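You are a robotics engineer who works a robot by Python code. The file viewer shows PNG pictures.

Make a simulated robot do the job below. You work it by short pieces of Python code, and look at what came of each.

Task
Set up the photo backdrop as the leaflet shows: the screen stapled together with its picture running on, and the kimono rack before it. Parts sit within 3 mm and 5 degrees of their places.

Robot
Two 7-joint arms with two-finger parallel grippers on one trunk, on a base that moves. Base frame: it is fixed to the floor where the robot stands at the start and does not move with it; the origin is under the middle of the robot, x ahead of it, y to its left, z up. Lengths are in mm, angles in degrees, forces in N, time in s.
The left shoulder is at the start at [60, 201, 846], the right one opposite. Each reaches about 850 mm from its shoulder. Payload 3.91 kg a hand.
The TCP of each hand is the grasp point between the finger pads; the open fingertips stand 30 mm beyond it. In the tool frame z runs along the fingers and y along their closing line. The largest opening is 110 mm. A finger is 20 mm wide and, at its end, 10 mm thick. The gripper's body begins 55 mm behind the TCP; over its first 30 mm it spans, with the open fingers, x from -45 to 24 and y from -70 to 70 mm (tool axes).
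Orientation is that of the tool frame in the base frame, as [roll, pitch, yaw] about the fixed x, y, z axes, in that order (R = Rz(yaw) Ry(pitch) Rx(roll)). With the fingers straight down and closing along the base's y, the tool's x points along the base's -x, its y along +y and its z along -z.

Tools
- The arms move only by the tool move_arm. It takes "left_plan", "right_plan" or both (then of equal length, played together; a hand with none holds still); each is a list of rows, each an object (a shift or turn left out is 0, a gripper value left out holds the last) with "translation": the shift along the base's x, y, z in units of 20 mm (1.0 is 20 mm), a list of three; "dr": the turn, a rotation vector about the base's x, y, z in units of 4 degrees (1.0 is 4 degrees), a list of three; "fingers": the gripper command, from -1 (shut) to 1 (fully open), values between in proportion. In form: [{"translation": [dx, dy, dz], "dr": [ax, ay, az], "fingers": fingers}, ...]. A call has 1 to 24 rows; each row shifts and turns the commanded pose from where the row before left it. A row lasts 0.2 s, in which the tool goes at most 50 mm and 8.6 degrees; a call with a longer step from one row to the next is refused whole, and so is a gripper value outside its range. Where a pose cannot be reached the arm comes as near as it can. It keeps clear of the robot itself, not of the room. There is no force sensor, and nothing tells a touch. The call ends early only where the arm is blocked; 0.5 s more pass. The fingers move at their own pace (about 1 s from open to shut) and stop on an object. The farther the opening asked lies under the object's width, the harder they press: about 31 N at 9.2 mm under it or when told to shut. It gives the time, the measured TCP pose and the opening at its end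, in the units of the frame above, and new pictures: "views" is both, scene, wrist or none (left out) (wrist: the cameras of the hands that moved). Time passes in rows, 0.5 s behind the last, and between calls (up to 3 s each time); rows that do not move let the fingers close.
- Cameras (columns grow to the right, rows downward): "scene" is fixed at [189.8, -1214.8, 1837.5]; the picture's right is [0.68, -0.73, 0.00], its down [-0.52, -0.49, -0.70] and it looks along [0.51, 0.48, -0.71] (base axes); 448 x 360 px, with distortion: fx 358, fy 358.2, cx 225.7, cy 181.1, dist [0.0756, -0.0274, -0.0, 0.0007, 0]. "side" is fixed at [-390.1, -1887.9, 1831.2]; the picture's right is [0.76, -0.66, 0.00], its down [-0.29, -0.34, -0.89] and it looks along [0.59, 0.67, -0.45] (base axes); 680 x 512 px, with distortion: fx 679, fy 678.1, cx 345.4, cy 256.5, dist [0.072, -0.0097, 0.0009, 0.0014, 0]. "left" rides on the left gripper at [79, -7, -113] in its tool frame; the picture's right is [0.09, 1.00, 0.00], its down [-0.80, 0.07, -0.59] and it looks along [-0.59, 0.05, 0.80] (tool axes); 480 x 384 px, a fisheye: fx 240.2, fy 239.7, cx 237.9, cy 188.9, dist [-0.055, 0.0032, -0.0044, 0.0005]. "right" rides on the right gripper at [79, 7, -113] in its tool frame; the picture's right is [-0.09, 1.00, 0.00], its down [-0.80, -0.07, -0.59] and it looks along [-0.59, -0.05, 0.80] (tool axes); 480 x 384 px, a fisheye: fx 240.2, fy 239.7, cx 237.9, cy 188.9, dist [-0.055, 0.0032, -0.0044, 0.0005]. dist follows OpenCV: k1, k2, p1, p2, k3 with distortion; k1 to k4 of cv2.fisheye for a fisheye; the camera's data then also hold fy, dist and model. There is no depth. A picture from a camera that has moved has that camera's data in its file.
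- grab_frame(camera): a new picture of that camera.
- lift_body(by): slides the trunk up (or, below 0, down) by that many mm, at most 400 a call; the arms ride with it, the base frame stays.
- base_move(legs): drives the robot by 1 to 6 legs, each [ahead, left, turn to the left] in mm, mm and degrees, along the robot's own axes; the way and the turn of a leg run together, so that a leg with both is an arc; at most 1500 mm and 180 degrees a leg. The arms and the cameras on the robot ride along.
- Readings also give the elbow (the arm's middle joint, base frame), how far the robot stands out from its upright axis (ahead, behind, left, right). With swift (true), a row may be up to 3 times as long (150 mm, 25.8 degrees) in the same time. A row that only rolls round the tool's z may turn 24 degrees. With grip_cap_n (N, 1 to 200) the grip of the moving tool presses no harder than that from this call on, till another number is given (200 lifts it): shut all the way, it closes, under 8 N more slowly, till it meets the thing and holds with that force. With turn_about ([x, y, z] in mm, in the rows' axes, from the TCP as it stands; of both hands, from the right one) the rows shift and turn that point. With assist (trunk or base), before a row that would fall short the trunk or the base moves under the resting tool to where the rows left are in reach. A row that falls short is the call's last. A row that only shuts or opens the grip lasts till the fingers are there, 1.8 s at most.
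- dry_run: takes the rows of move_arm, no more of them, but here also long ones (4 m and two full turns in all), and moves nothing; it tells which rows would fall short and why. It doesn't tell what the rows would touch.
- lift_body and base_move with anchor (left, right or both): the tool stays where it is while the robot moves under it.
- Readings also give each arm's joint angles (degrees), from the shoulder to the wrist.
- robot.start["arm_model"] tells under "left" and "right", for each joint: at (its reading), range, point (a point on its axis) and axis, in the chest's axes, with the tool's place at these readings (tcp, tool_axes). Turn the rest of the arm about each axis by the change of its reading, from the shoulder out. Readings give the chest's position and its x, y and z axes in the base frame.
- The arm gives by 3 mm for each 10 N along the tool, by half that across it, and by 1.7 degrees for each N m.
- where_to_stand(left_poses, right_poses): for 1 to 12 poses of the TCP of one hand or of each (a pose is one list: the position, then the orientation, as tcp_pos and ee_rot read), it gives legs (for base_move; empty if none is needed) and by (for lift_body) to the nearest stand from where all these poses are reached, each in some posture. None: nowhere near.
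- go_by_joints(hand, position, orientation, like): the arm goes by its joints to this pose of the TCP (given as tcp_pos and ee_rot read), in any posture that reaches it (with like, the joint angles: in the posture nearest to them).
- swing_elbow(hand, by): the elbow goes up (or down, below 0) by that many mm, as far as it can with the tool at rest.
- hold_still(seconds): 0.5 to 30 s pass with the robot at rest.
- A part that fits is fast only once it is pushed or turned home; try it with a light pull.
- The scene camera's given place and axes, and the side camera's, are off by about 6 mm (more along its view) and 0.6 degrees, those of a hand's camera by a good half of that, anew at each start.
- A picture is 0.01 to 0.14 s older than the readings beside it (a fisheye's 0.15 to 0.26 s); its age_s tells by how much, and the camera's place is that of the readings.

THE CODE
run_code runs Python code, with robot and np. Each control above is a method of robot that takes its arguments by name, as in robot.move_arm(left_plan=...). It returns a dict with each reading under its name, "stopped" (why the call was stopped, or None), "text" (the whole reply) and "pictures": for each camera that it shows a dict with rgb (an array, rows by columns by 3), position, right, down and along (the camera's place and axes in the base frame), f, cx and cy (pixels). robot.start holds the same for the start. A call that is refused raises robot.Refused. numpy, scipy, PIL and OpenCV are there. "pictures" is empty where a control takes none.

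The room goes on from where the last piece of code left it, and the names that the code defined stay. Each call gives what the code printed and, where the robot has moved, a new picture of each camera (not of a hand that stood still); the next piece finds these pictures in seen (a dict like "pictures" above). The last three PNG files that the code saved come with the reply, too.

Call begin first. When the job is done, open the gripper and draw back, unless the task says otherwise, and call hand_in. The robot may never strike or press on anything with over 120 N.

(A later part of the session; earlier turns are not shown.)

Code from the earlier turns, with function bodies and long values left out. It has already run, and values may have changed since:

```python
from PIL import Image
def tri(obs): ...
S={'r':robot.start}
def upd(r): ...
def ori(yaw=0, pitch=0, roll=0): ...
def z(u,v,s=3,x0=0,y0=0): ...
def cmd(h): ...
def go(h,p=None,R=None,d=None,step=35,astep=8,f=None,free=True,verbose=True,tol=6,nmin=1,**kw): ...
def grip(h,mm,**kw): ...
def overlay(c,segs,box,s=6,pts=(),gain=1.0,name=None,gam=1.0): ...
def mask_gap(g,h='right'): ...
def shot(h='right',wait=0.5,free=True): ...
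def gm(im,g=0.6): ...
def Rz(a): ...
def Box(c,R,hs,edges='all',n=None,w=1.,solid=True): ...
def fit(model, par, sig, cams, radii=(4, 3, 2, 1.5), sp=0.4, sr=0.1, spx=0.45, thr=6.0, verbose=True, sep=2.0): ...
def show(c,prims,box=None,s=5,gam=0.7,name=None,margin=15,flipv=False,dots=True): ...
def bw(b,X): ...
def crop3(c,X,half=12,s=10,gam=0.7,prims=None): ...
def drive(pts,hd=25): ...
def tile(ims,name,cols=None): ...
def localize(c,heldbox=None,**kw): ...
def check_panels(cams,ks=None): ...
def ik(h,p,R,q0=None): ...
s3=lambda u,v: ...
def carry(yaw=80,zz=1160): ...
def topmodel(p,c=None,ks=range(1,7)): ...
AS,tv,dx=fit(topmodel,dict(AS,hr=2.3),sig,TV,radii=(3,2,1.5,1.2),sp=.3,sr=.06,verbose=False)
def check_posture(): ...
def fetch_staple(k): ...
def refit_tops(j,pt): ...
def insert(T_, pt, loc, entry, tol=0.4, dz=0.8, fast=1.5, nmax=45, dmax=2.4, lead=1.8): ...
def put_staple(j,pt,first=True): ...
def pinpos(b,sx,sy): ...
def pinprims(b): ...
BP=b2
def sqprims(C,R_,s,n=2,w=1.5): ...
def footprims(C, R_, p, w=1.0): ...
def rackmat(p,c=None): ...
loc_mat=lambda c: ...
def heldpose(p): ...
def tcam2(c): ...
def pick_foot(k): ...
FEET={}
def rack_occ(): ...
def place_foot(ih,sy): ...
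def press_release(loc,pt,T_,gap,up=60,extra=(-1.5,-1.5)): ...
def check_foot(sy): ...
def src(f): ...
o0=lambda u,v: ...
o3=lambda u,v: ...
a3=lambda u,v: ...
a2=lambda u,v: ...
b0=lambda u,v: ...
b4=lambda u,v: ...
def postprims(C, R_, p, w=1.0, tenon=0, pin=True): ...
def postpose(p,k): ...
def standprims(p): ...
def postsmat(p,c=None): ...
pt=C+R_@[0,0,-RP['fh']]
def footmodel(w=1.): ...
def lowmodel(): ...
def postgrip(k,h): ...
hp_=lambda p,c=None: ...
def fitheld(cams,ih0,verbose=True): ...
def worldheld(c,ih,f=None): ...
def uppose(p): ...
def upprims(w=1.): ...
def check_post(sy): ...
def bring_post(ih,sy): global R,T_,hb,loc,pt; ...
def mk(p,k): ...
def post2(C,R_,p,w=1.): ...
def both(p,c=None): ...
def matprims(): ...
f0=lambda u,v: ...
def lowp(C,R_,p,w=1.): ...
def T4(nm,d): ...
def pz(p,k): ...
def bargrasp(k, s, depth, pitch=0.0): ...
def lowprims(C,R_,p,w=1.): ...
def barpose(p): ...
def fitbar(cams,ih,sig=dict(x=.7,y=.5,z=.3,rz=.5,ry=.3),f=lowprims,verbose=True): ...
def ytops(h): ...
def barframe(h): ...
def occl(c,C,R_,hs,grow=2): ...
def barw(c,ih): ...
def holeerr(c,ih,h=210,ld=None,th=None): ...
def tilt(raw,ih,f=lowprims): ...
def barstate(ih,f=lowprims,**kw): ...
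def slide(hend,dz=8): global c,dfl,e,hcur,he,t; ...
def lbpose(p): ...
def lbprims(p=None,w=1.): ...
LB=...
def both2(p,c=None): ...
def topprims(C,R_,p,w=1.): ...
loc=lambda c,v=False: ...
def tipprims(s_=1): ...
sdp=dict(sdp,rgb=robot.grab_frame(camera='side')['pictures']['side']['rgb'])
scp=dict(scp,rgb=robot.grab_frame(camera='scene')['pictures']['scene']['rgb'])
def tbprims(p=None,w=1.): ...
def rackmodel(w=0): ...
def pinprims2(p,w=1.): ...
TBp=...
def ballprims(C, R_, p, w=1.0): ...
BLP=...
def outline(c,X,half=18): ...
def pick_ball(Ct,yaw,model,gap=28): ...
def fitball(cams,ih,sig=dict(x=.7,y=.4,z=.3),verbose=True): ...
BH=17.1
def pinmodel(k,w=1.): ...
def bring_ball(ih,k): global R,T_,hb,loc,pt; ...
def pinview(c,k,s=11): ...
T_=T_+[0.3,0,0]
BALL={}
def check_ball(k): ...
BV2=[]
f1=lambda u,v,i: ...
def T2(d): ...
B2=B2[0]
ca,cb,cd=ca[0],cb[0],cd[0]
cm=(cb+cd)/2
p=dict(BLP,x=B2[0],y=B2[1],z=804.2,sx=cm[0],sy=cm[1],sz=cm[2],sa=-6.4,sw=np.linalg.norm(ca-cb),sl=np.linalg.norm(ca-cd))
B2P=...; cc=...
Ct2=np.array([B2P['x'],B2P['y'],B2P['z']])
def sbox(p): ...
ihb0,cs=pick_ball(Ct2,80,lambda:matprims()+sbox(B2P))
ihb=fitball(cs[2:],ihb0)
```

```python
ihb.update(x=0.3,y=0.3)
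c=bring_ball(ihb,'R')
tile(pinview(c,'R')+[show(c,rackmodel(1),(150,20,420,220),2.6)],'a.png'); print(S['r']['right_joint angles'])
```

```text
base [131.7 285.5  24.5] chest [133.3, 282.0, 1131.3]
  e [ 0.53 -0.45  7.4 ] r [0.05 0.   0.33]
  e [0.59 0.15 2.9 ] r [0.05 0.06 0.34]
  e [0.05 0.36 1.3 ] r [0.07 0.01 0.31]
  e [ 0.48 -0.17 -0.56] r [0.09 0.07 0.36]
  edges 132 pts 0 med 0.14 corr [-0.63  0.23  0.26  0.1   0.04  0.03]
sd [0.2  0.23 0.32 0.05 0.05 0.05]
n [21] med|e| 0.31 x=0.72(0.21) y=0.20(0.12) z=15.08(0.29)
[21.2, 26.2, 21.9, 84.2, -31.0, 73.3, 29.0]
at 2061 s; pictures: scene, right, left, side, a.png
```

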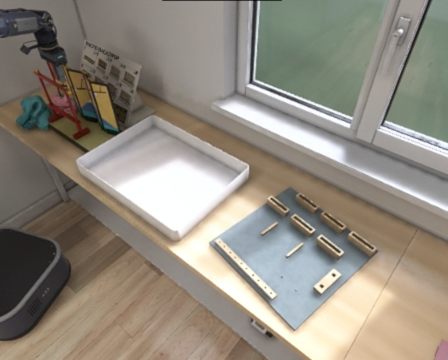

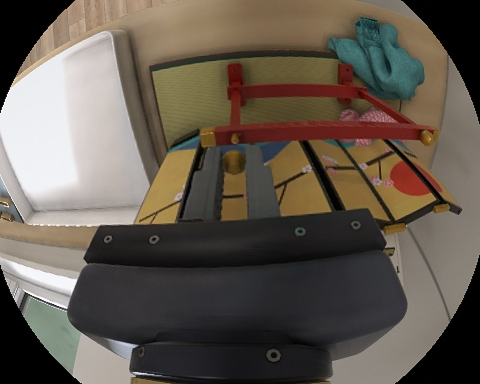

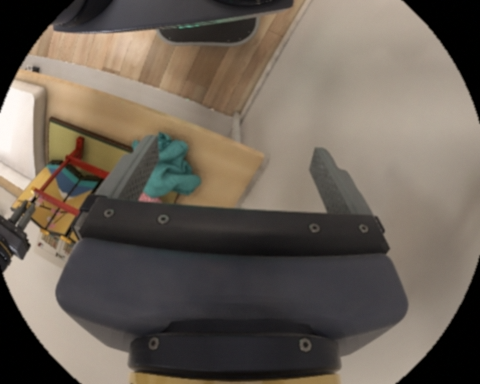

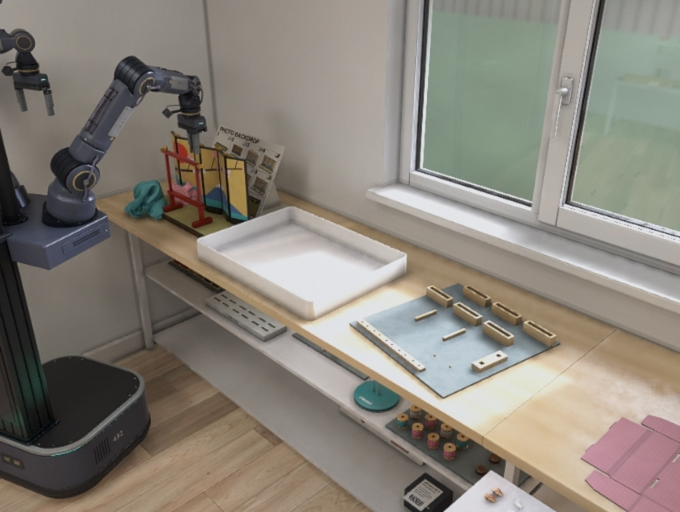

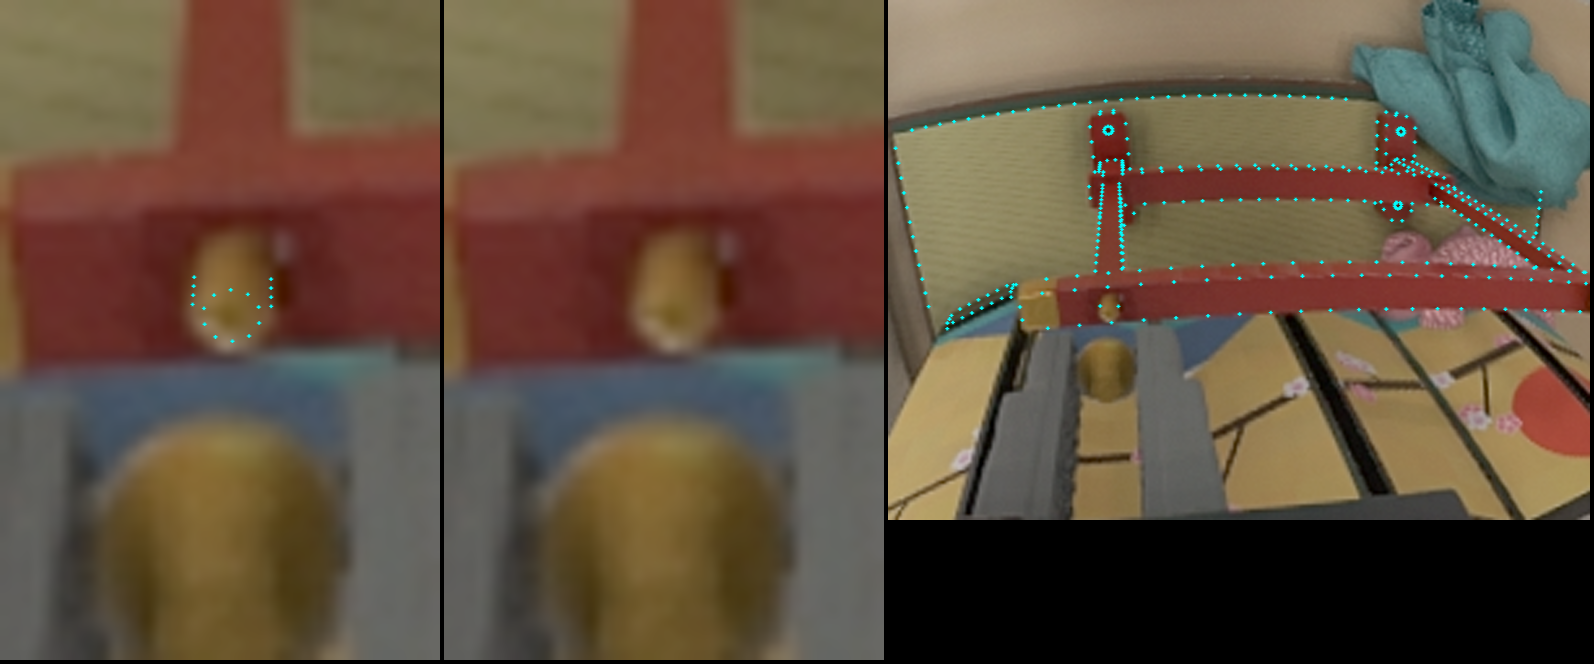

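```python
T_=T_+[0.25,0,0]
go('right',d=[0,0,-15],step=6,free=False,verbose=False)
e,c2=insert(T_,pt,loc,9.5,tol=0.45,lead=2.0,dmax=2.0,fast=1.2,nmax=60); print(e)
raw=shot(free=False); p=fitball([raw],ihb)
ims=[show(tcam2(raw),ballprims(*heldpose(ihb),BLP),(205,125,265,195),4.8)]
if e[2]<0.6 and abs(p['x']-ihb['x'])<1:
    press_release(loc,pt,T_,40,up=50,extra=(-0.8,)); ims+=check_ball('R')
tile(ims,'a.png')
```

```text
-0.4,0.6,20.0|-0.1 0.8,-0.2,20.7|0.6 0.7,-0.2,20.7|0.7 0.2,0.2,21.0|0.9 -0.8,-0.2,17.4|1.4 0.1,0.0,18.3|1.2 -0.1,0.1,14.5|1.4 -0.0,0.1,11.4|1.8 -0.4,0.1,14.1|1.5 0.1,-0.5,10.4|0.9 -0.3,-0.1,11.0|1.5 -0.6,0.2,10.1|1.4 0.6,0.5,11.1|1.3 -0.6,-0.2,12.2|1.4 1.1,0.0,13.5|1.7 0.2,0.3,14.5|1.2 -0.4,0.3,11.8|2.0 -0.3,-0.1,14.6|1.7 -0.5,0.1,10.6|1.3 -0.0,-0.4,10.8|0.5 -0.5,-0.1,10.2|0.7 0.6,-0.0,10.2|0.8 0.3,0.1,10.5|1.0 0.0,0.3,9.6|0.9 0.0,0.3,9.6|1.7
[0.   0.28 9.64]
n [19] med|e| 0.19 x=1.11(0.21) y=0.34(0.11) z=15.16(0.29)
at 2087 s; pictures: scene, right, side, a.png
```

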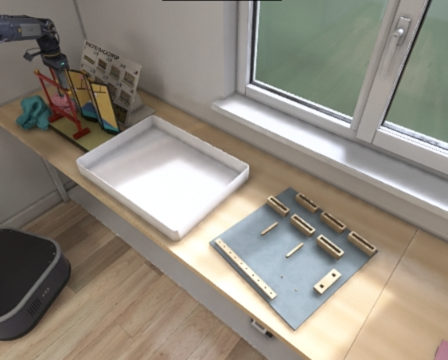

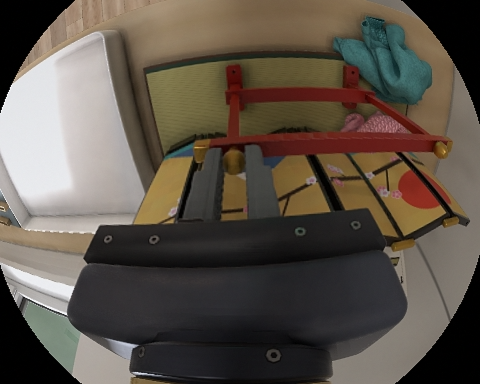

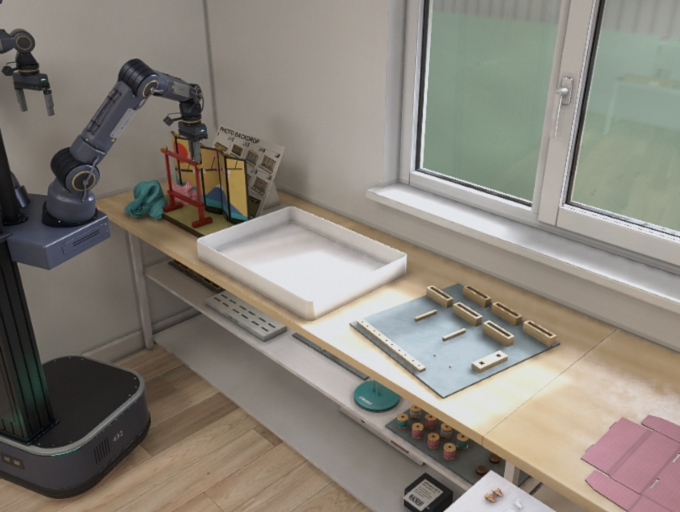

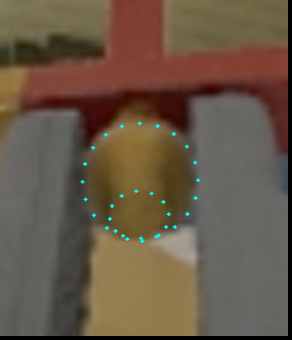

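```python
r0=raw; go('right',d=[0,0,8],step=4,free=False,verbose=False); r1=shot(); go('right',d=[-25,0,6],step=10,verbose=False); r2=shot()
for k in(r0,r1,r2): fitball([k],ihb)
tile([show(tcam2(k),ballprims(*heldpose(ihb),BLP),(212,137,256,185),9,dots=d) for d in(True,False) for k in(cs[2],r0,r1,r2)],'a.png',4)
```

```text
n [19] med|e| 0.19 x=1.11(0.21) y=0.34(0.11) z=15.16(0.29)
n [19] med|e| 0.24 x=1.10(0.21) y=0.35(0.11) z=15.16(0.29)
n [20] med|e| 0.24 x=1.11(0.21) y=0.27(0.11) z=15.16(0.29)
at 2090 s; pictures: scene, right, side, a.png
```

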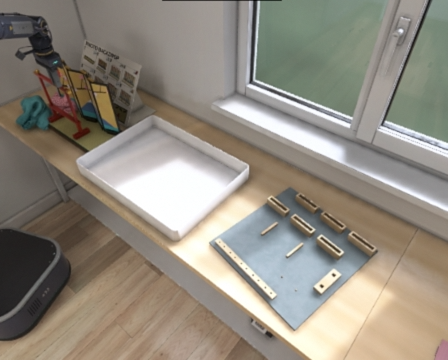

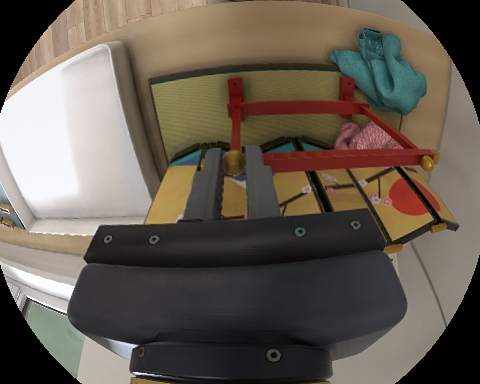

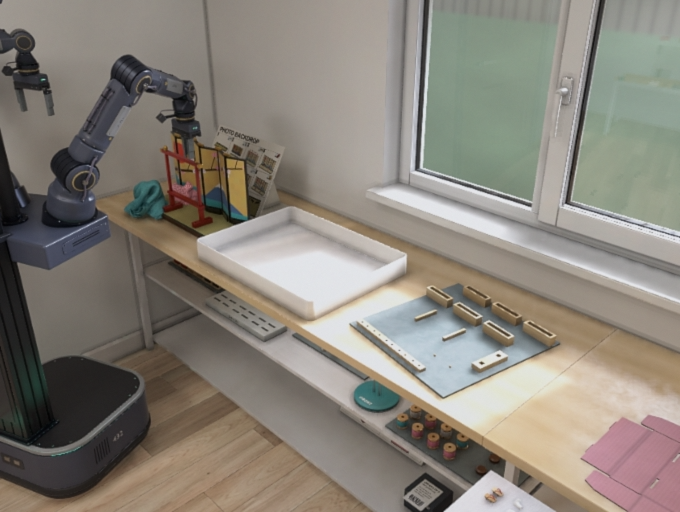

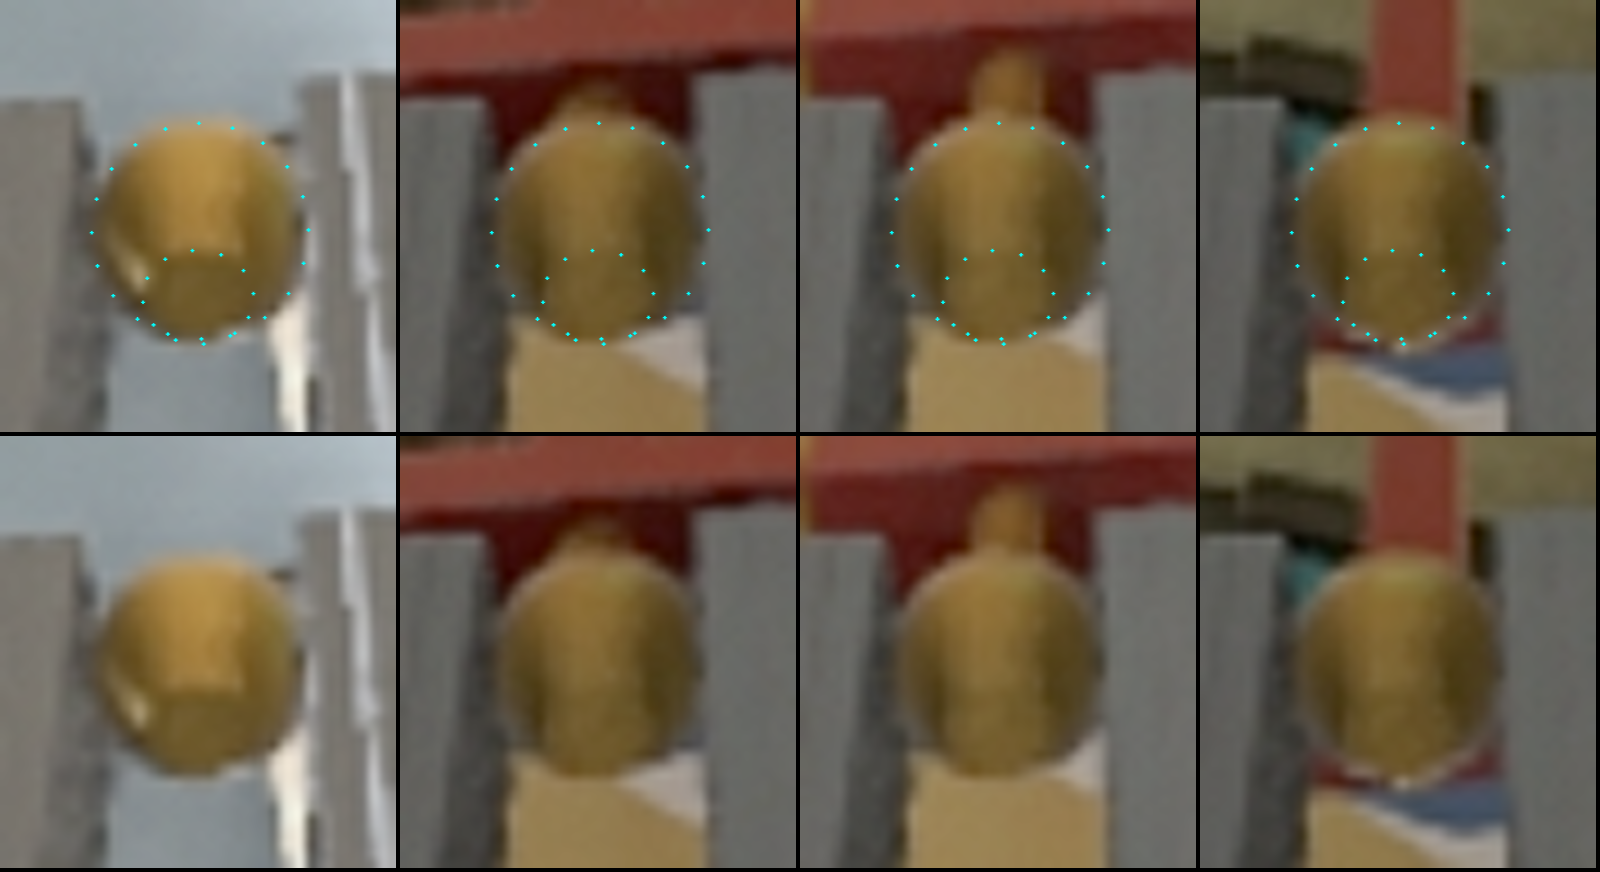

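```python
ihb.update(x=0.5); C,R_=heldpose(ihb); pt=C+R_@[0,0,-BH]
go('right',d=[25,0,0],step=10,verbose=False); base=[]
def st_():
    c=loc(shot(free=False)); return c,c['T'][0]+c['T'][1].apply(pt)-T_,c['T'][0][2]-cmd('right')['p'][2]
c,e,dfl=st_(); log=[]
for k in range(60):
    if e[2]>10.6: base.append(dfl)
    d0=np.median(base); lat=np.abs(e[:2]).max(); log.append('%.1f,%.1f,%.1f|%.1f'%(*e,dfl-d0))
    if e[2]<10.6 and dfl-d0>(2.2 if e[2]>2 else 2.6): break
    if e[2]>7.3: d=[-0.7*e[0],-0.7*e[1],0] if (lat>0.45 and e[2]<13) else [-0.5*e[0],-0.5*e[1],-np.clip(e[2]-11.5,0.8,4)]
    else: d=[-0.3*e[0],-0.3*e[1],-1.2]
    go('right',d=d,free=False,verbose=False); c,e,dfl=st_()
print(d0,' '.join(log))
raw=shot(free=False); p=fitball([raw],ihb)
tile([show(tcam2(raw),ballprims(*heldpose(ihb),BLP),(205,125,265,195),9,dots=d) for d in(True,False)],'a.png')
```

```text
0.6215093961568527 -0.5,-0.2,23.5|0.0 -0.6,-0.1,18.8|-0.4 0.7,-0.1,15.0|0.0 0.2,0.6,11.6|0.1 0.1,0.6,11.6|0.0 -0.2,-0.7,11.6|0.0 -0.1,-0.7,11.5|-0.1 0.1,0.1,11.9|0.3 -0.1,0.2,11.0|0.1 -0.4,0.5,10.0|-0.0 0.0,-0.1,10.3|0.3 -0.0,-0.1,10.3|1.1 0.1,-0.3,8.6|0.2 -0.2,-0.3,7.8|0.2 0.5,0.2,6.9|0.1 0.2,0.3,5.2|-0.4 -0.2,0.7,4.4|-0.0 0.1,0.1,3.5|0.2 -0.2,0.3,1.5|-0.5 0.1,0.1,0.6|-0.2 -0.1,0.6,-0.5|-0.2 -0.1,0.5,-0.6|1.0 -0.1,0.6,-0.7|2.0 0.3,0.5,-0.8|3.1
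n [21] med|e| 0.31 x=0.81(0.21) y=0.23(0.12) z=15.10(0.29)
at 2114 s; pictures: scene, right, side, a.png
```

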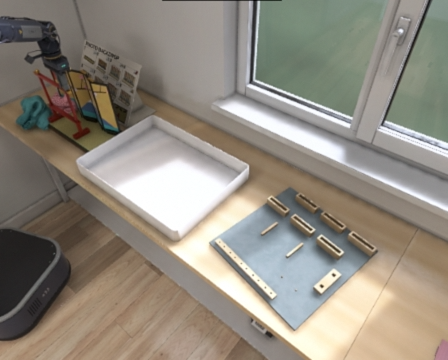

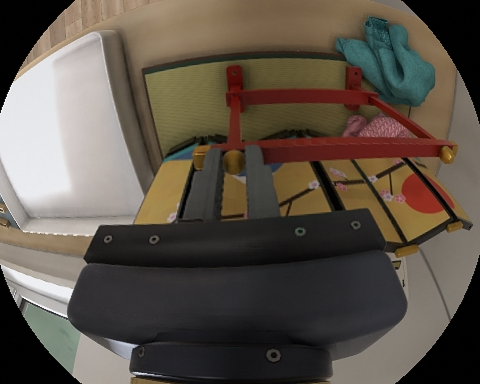

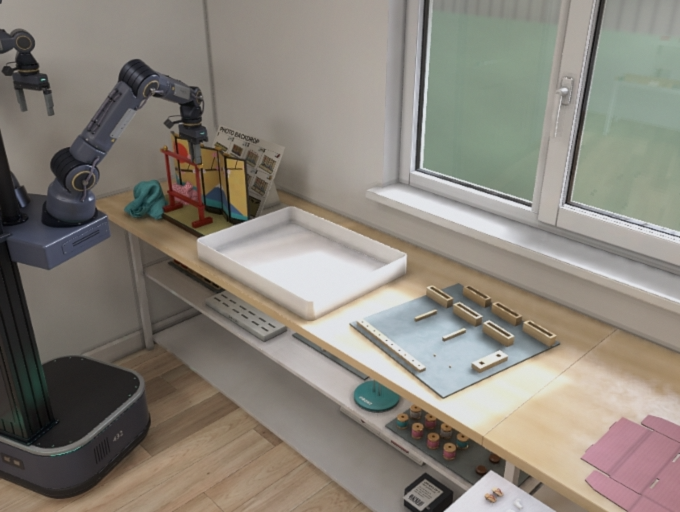

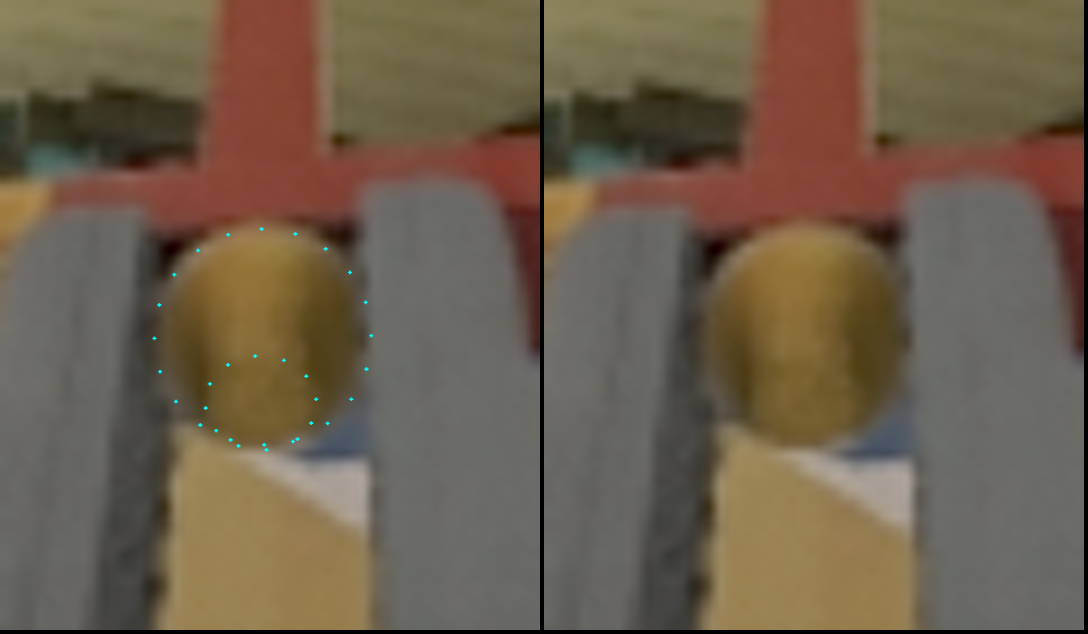

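```python
press_release(loc,pt,T_,40,up=50,extra=(-0.5,)); tile(check_ball('R'),'a.png'); print(BALL)
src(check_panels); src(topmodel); print(AS)
```

```text
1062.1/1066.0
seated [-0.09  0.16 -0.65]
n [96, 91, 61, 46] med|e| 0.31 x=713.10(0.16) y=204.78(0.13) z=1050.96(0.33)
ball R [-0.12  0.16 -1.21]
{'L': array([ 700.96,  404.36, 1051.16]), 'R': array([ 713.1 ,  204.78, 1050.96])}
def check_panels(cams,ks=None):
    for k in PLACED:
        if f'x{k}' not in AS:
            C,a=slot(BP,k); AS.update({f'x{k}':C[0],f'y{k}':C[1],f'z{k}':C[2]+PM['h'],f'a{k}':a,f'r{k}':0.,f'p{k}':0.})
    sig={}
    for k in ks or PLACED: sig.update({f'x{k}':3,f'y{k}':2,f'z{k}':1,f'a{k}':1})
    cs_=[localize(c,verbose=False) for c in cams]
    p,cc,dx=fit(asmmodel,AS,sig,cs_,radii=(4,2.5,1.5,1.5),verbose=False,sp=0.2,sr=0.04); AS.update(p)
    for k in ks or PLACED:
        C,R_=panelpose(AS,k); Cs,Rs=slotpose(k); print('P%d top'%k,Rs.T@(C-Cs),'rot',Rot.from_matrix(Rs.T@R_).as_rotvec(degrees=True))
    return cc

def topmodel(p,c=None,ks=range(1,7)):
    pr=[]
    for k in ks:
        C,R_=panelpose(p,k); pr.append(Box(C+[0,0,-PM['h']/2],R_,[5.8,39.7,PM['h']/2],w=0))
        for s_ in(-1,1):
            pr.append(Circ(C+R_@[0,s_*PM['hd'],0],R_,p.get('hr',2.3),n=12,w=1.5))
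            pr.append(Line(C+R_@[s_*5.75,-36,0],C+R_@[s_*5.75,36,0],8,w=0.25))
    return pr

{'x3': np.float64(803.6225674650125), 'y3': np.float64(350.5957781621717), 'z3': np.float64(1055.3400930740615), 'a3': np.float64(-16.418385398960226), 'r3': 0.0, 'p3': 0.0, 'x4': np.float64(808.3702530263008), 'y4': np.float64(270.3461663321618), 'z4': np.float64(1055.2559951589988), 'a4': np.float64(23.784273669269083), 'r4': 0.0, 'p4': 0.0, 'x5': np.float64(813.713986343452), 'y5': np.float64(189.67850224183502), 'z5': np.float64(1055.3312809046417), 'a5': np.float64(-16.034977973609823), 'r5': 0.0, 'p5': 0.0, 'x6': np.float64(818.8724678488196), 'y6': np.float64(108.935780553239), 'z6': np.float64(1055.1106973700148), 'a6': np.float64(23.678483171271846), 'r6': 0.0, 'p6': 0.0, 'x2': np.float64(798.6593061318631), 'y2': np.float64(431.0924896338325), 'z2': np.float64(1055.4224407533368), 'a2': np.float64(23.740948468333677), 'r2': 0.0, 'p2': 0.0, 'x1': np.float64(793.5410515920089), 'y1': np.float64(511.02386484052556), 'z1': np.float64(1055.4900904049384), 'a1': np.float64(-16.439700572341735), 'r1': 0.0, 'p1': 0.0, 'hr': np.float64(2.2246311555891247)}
at 2131 s; pictures: scene, right, side, a.png
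```

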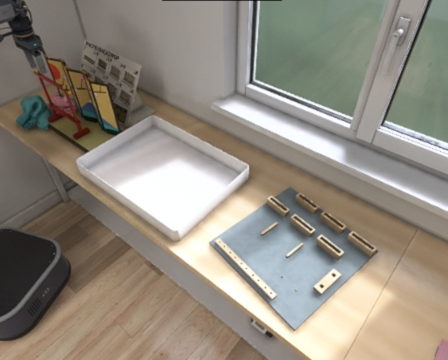

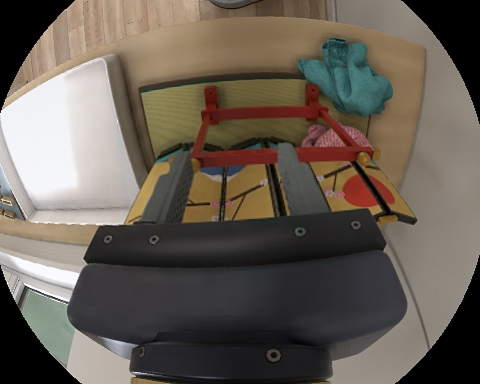

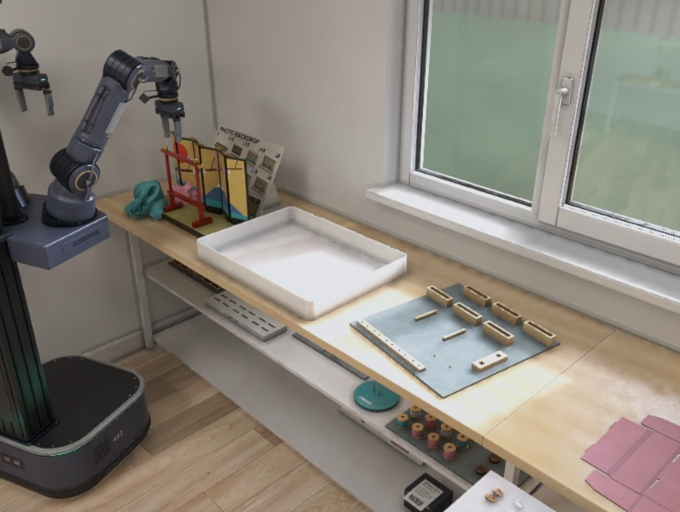

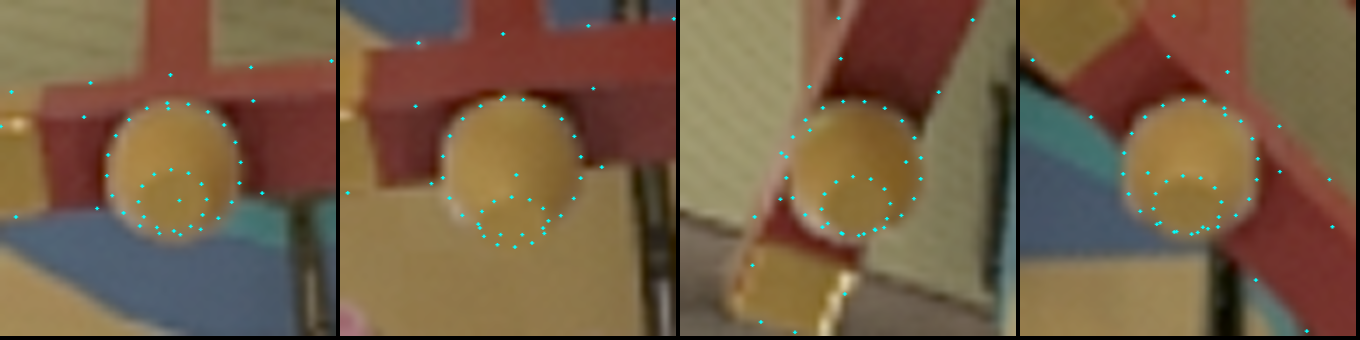

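```python
grip('right',110); FV=[]
for p,a in(([640,304,1150],(3.5,20)),([610,304,1110],(3.5,38)),([760,230,1165],(3.5,0)),([750,380,1165],(3.5,0))):
    go('right',p,ori(*a),verbose=False,tol=9); k=localize(shot(),verbose=False,model=rackmodel(0.7)); k['mask']=mask_gap(k['gap']); FV.append(k); print(S['r']['right_joint angles'])
go('right',[660,250,1170],ori(5),verbose=False,tol=9)
im=gm(FV[1]['rgb'],0.7) if 0 else overlay(FV[1],[],(60,20,420,240),4.2,gam=.7); Image.fromarray(np.ascontiguousarray(im[::-1,::-1])).save('a.png')
tile([np.ascontiguousarray(show(k,topmodel(AS),(40,90,440,220),3.9,gam=.7)[::-1,::-1]) for k in FV[2:]],'b.png',1)
```

```text
[5.2, 15.3, 26.5, 102.7, -44.5, 61.5, 59.3]
[-2.5, 12.7, 22.9, 123.7, -74.9, 49.1, 93.5]
[15.7, 32.9, 24.2, 63.6, -33.0, 87.8, 28.0]
[-1.9, 47.5, 24.7, 48.2, -36.9, 94.2, 40.9]
at 2141 s; pictures: scene, right, side, a.png, b.png
```

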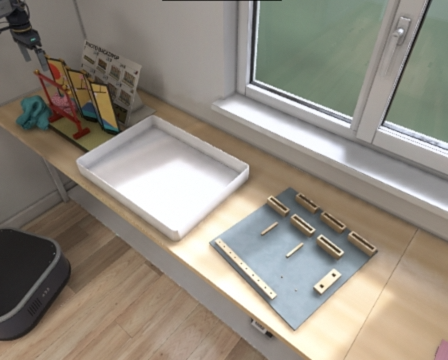

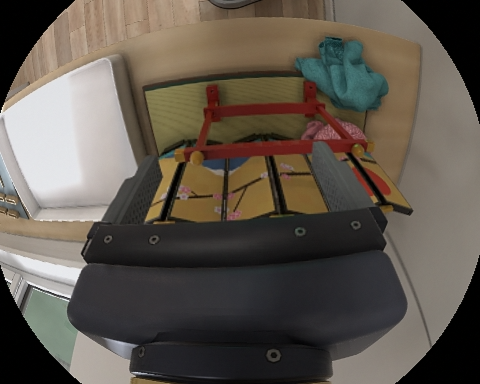

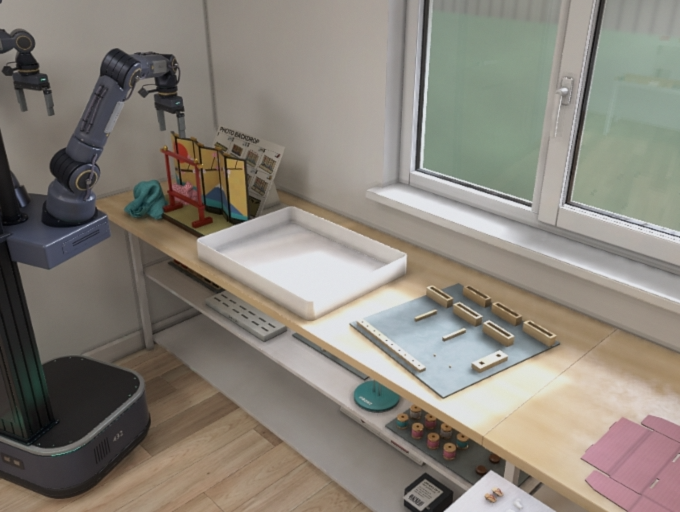

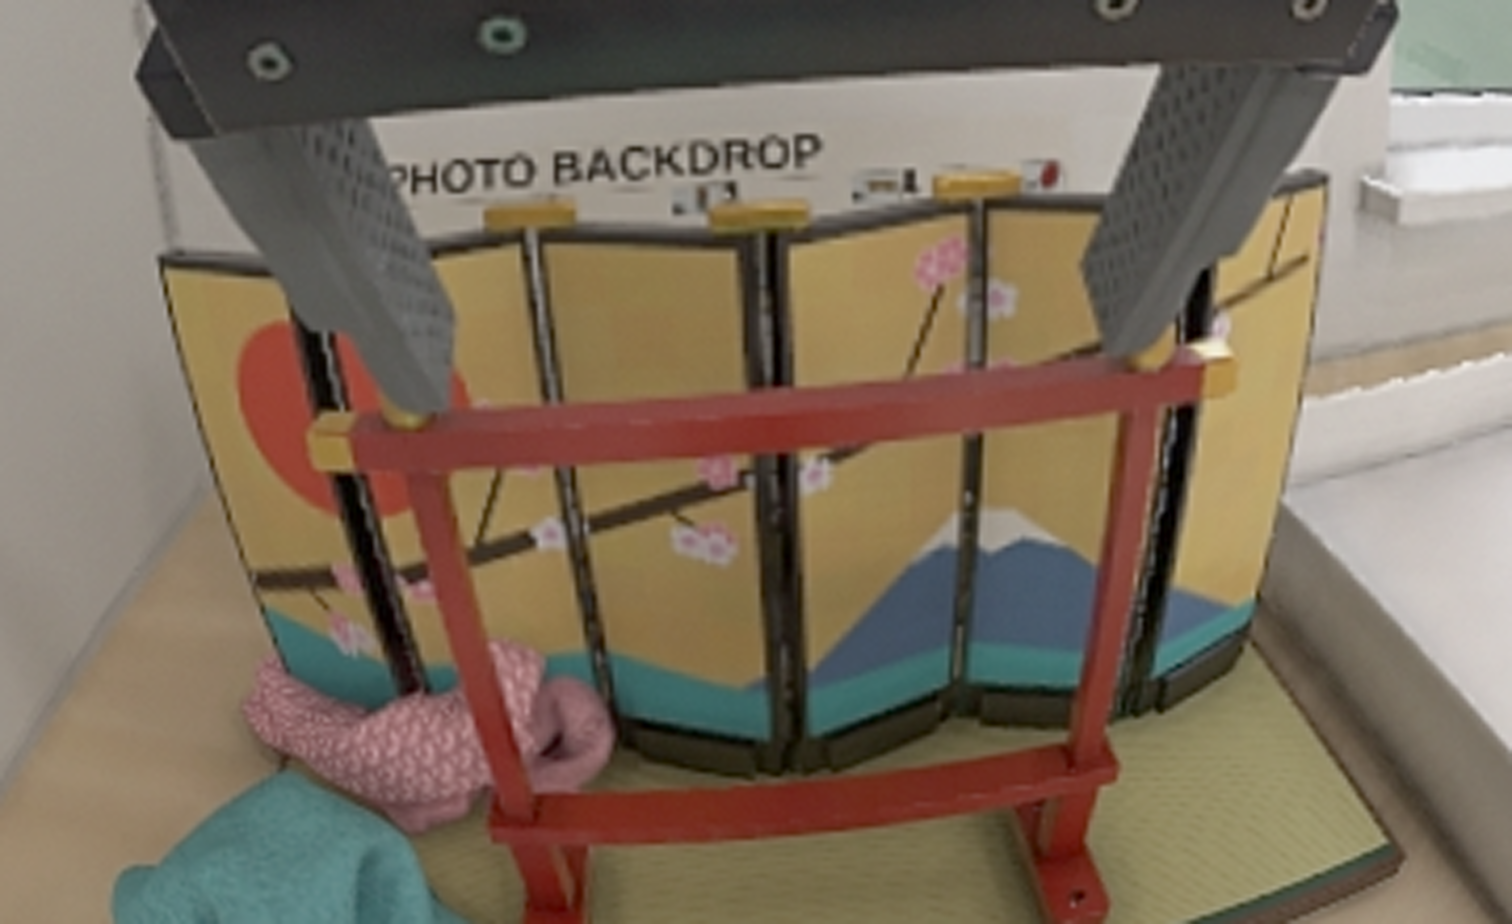

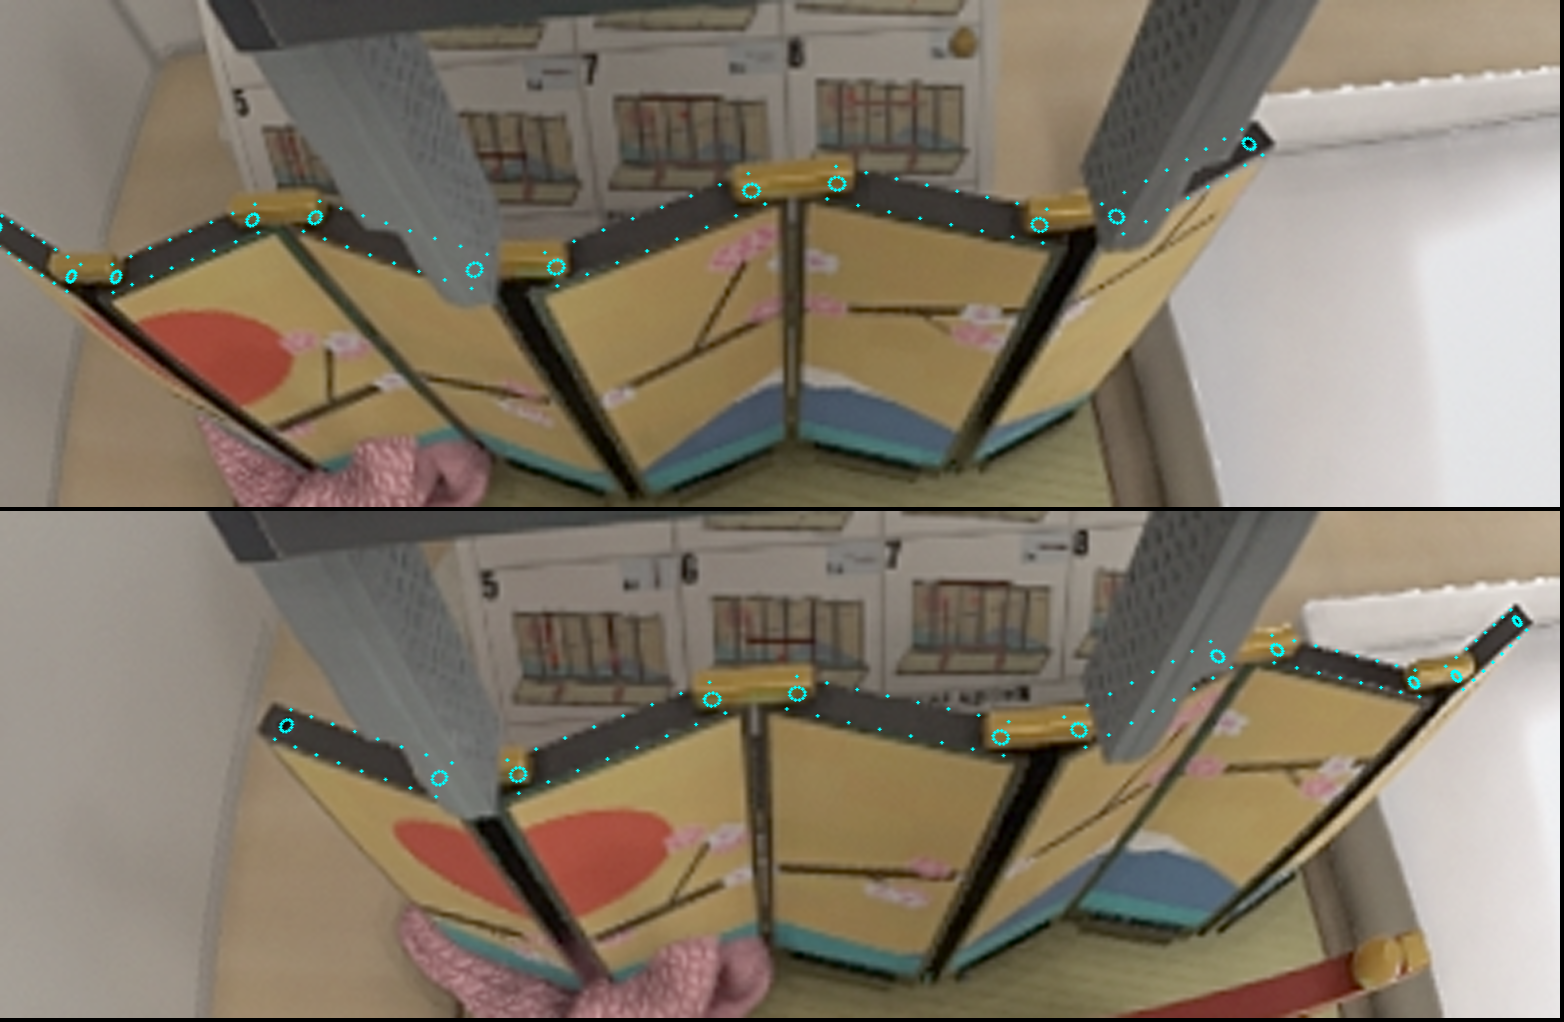

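```python
nomL,nomR=[bw(BP,[BP['fx'],BP['fy0']+s_*BP['fy'],0]) for s_ in(1,-1)]; nomM=(nomL+nomR)/2
p1,_,_=fit(lambda p,c:lbprims(p)+upprims()+lowmodel()+tbprims(w=0),LB,dict(Lx=2,Ly=2,Lz=2,La=1,Lt=1),FV[:2],radii=(3,2,1.5,1.2),sp=.35,sr=.06,thr=5)
p2,_,_=fit(lambda p,c:tbprims(p)+upprims()+lowmodel()+lbprims(),TBp,dict(Lx=2,Ly=2,Lz=2,La=1,Lt=1),FV[:2],radii=(3,2,1.5,1.2),sp=.35,sr=.06,thr=5)
print('lower',lbpose(p1)[0]-nomM,'top',lbpose(p2)[0]-nomM,'balls',BALL['L']-nomL,BALL['R']-nomR,'feet',pz(FEET[1],'F')[0]-nomL,pz(FEET[-1],'F')[0]-nomR)
carry(10,1160); drive([(0,100)]); upd(robot.hold_still(seconds=3))
sdp=dict(sdp,rgb=robot.grab_frame(camera='side')['pictures']['side']['rgb']); scp=dict(scp,rgb=robot.grab_frame(camera='scene')['pictures']['scene']['rgb'])
tile([overlay(sdp,[],(120,110,290,245),5,gam=.65),overlay(scp,[],(5,25,150,160),5,gam=.65)],'a.png'); print(S['r']['text'])
```

```text
n [252, 251] med|e| 0.13 Lx=707.64(0.44) Ly=304.08(0.51) Lz=872.79(0.66) La=3.47(0.38) Lt=-0.07(0.55)
n [317, 306] med|e| 0.15 Lx=707.49(0.37) Ly=304.92(0.49) Lz=1034.98(0.31) La=3.78(0.26) Lt=0.04(0.20)
lower [ 0.25 -0.45 76.81] top [  0.11   0.39 239.  ] balls [ -0.2   -0.   255.18] [ -0.51   0.09 254.97] feet [-0.51  0.02 17.37] [-0.37 -0.68 17.09]
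base [ 4.7 96.9 24.5] chest [5.1, 97.3, 1132.5]
time: 2148.4
left_tcp_pos: [197.2, 351.1, 1238.9]
left_ee_rot: [179.9, 0.0, -156.0]
left_finger_gap: 109.7
left_joint angles: [-26.0, -6.8, 7.9, 107.6, -15.6, 90.6, 35.0]
left_elbow: [-112.9, 413.0, 1440.7]
right_tcp_pos: [553.8, -131.8, 1161.1]
right_ee_rot: [180.0, 0.1, -170.4]
right_finger_gap: 110.1
right_joint angles: [35.5, 10.7, 16.1, 85.5, -22.2, 77.9, -1.6]
right_elbow: [249.7, -175.0, 1428.6]
trunk travel left (down, up): [-576.0, 14.0]
robot x, y, heading: [4.8, 97.0, 24.5]
stands out: [453.0, 287.0, 407.0, 506.0]
chest position: [5.4, 97.7, 1132.5]
chest axes: [[0.9112, 0.412, -0.001], [-0.412, 0.9112, 0.0005], [0.0011, 0.0, 1.0]]
at 2148 s; pictures: scene, right, left, side, a.png
```

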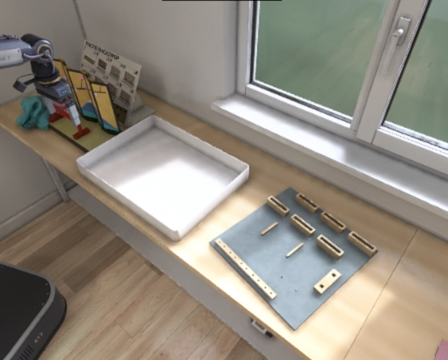

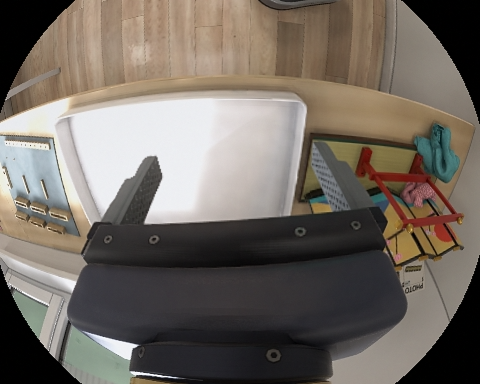

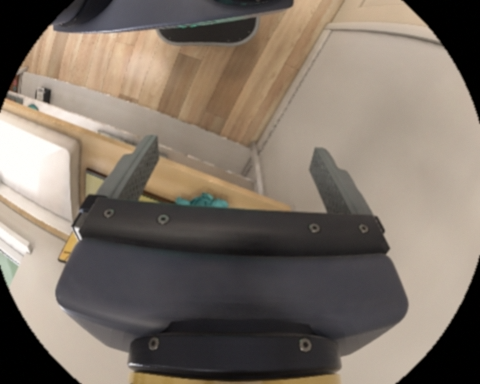

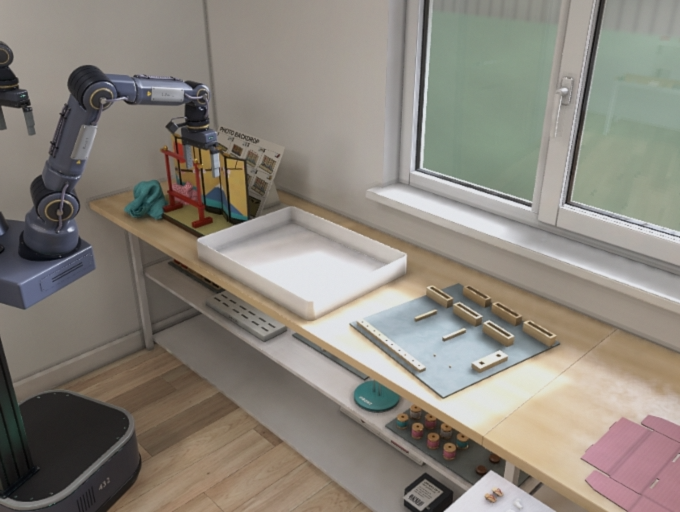

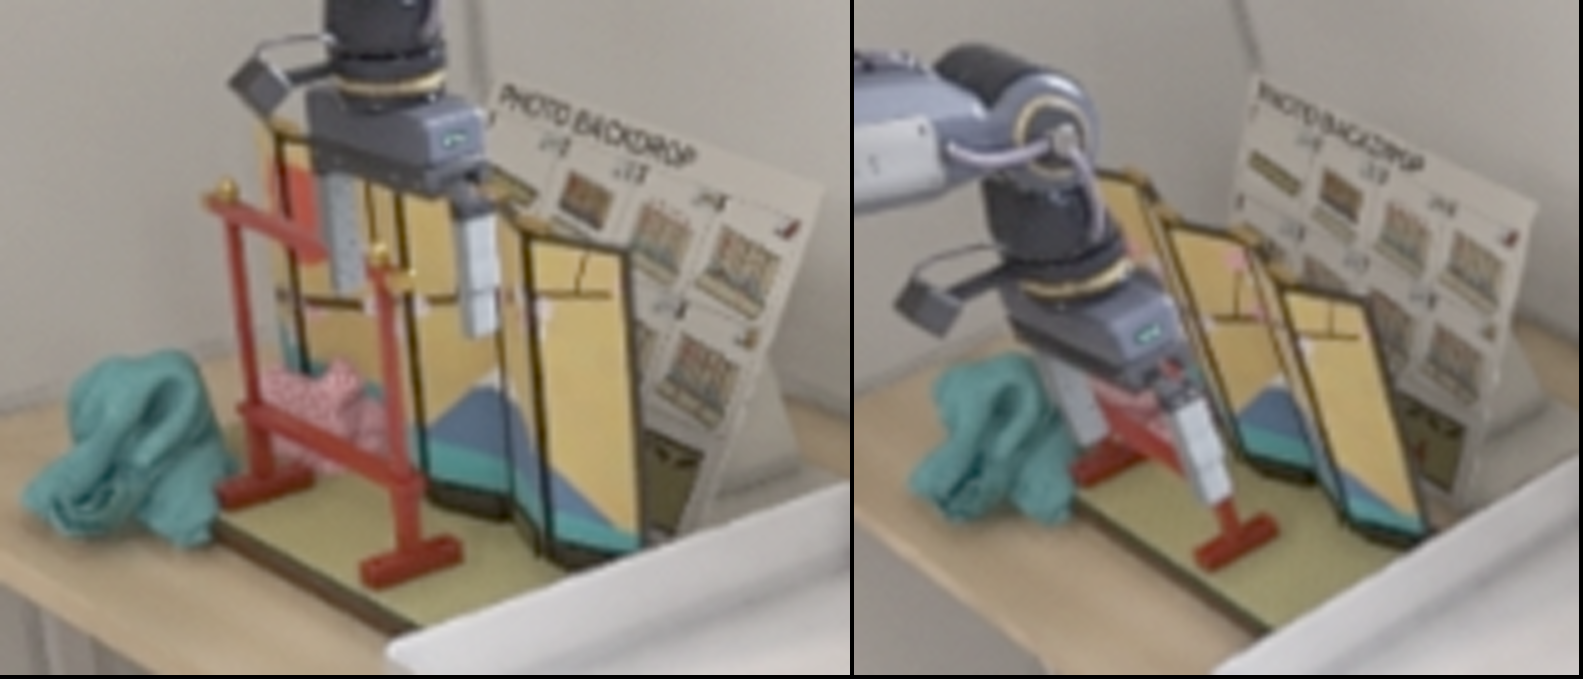

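Request:
hand_in()

```text
Handed in.
```

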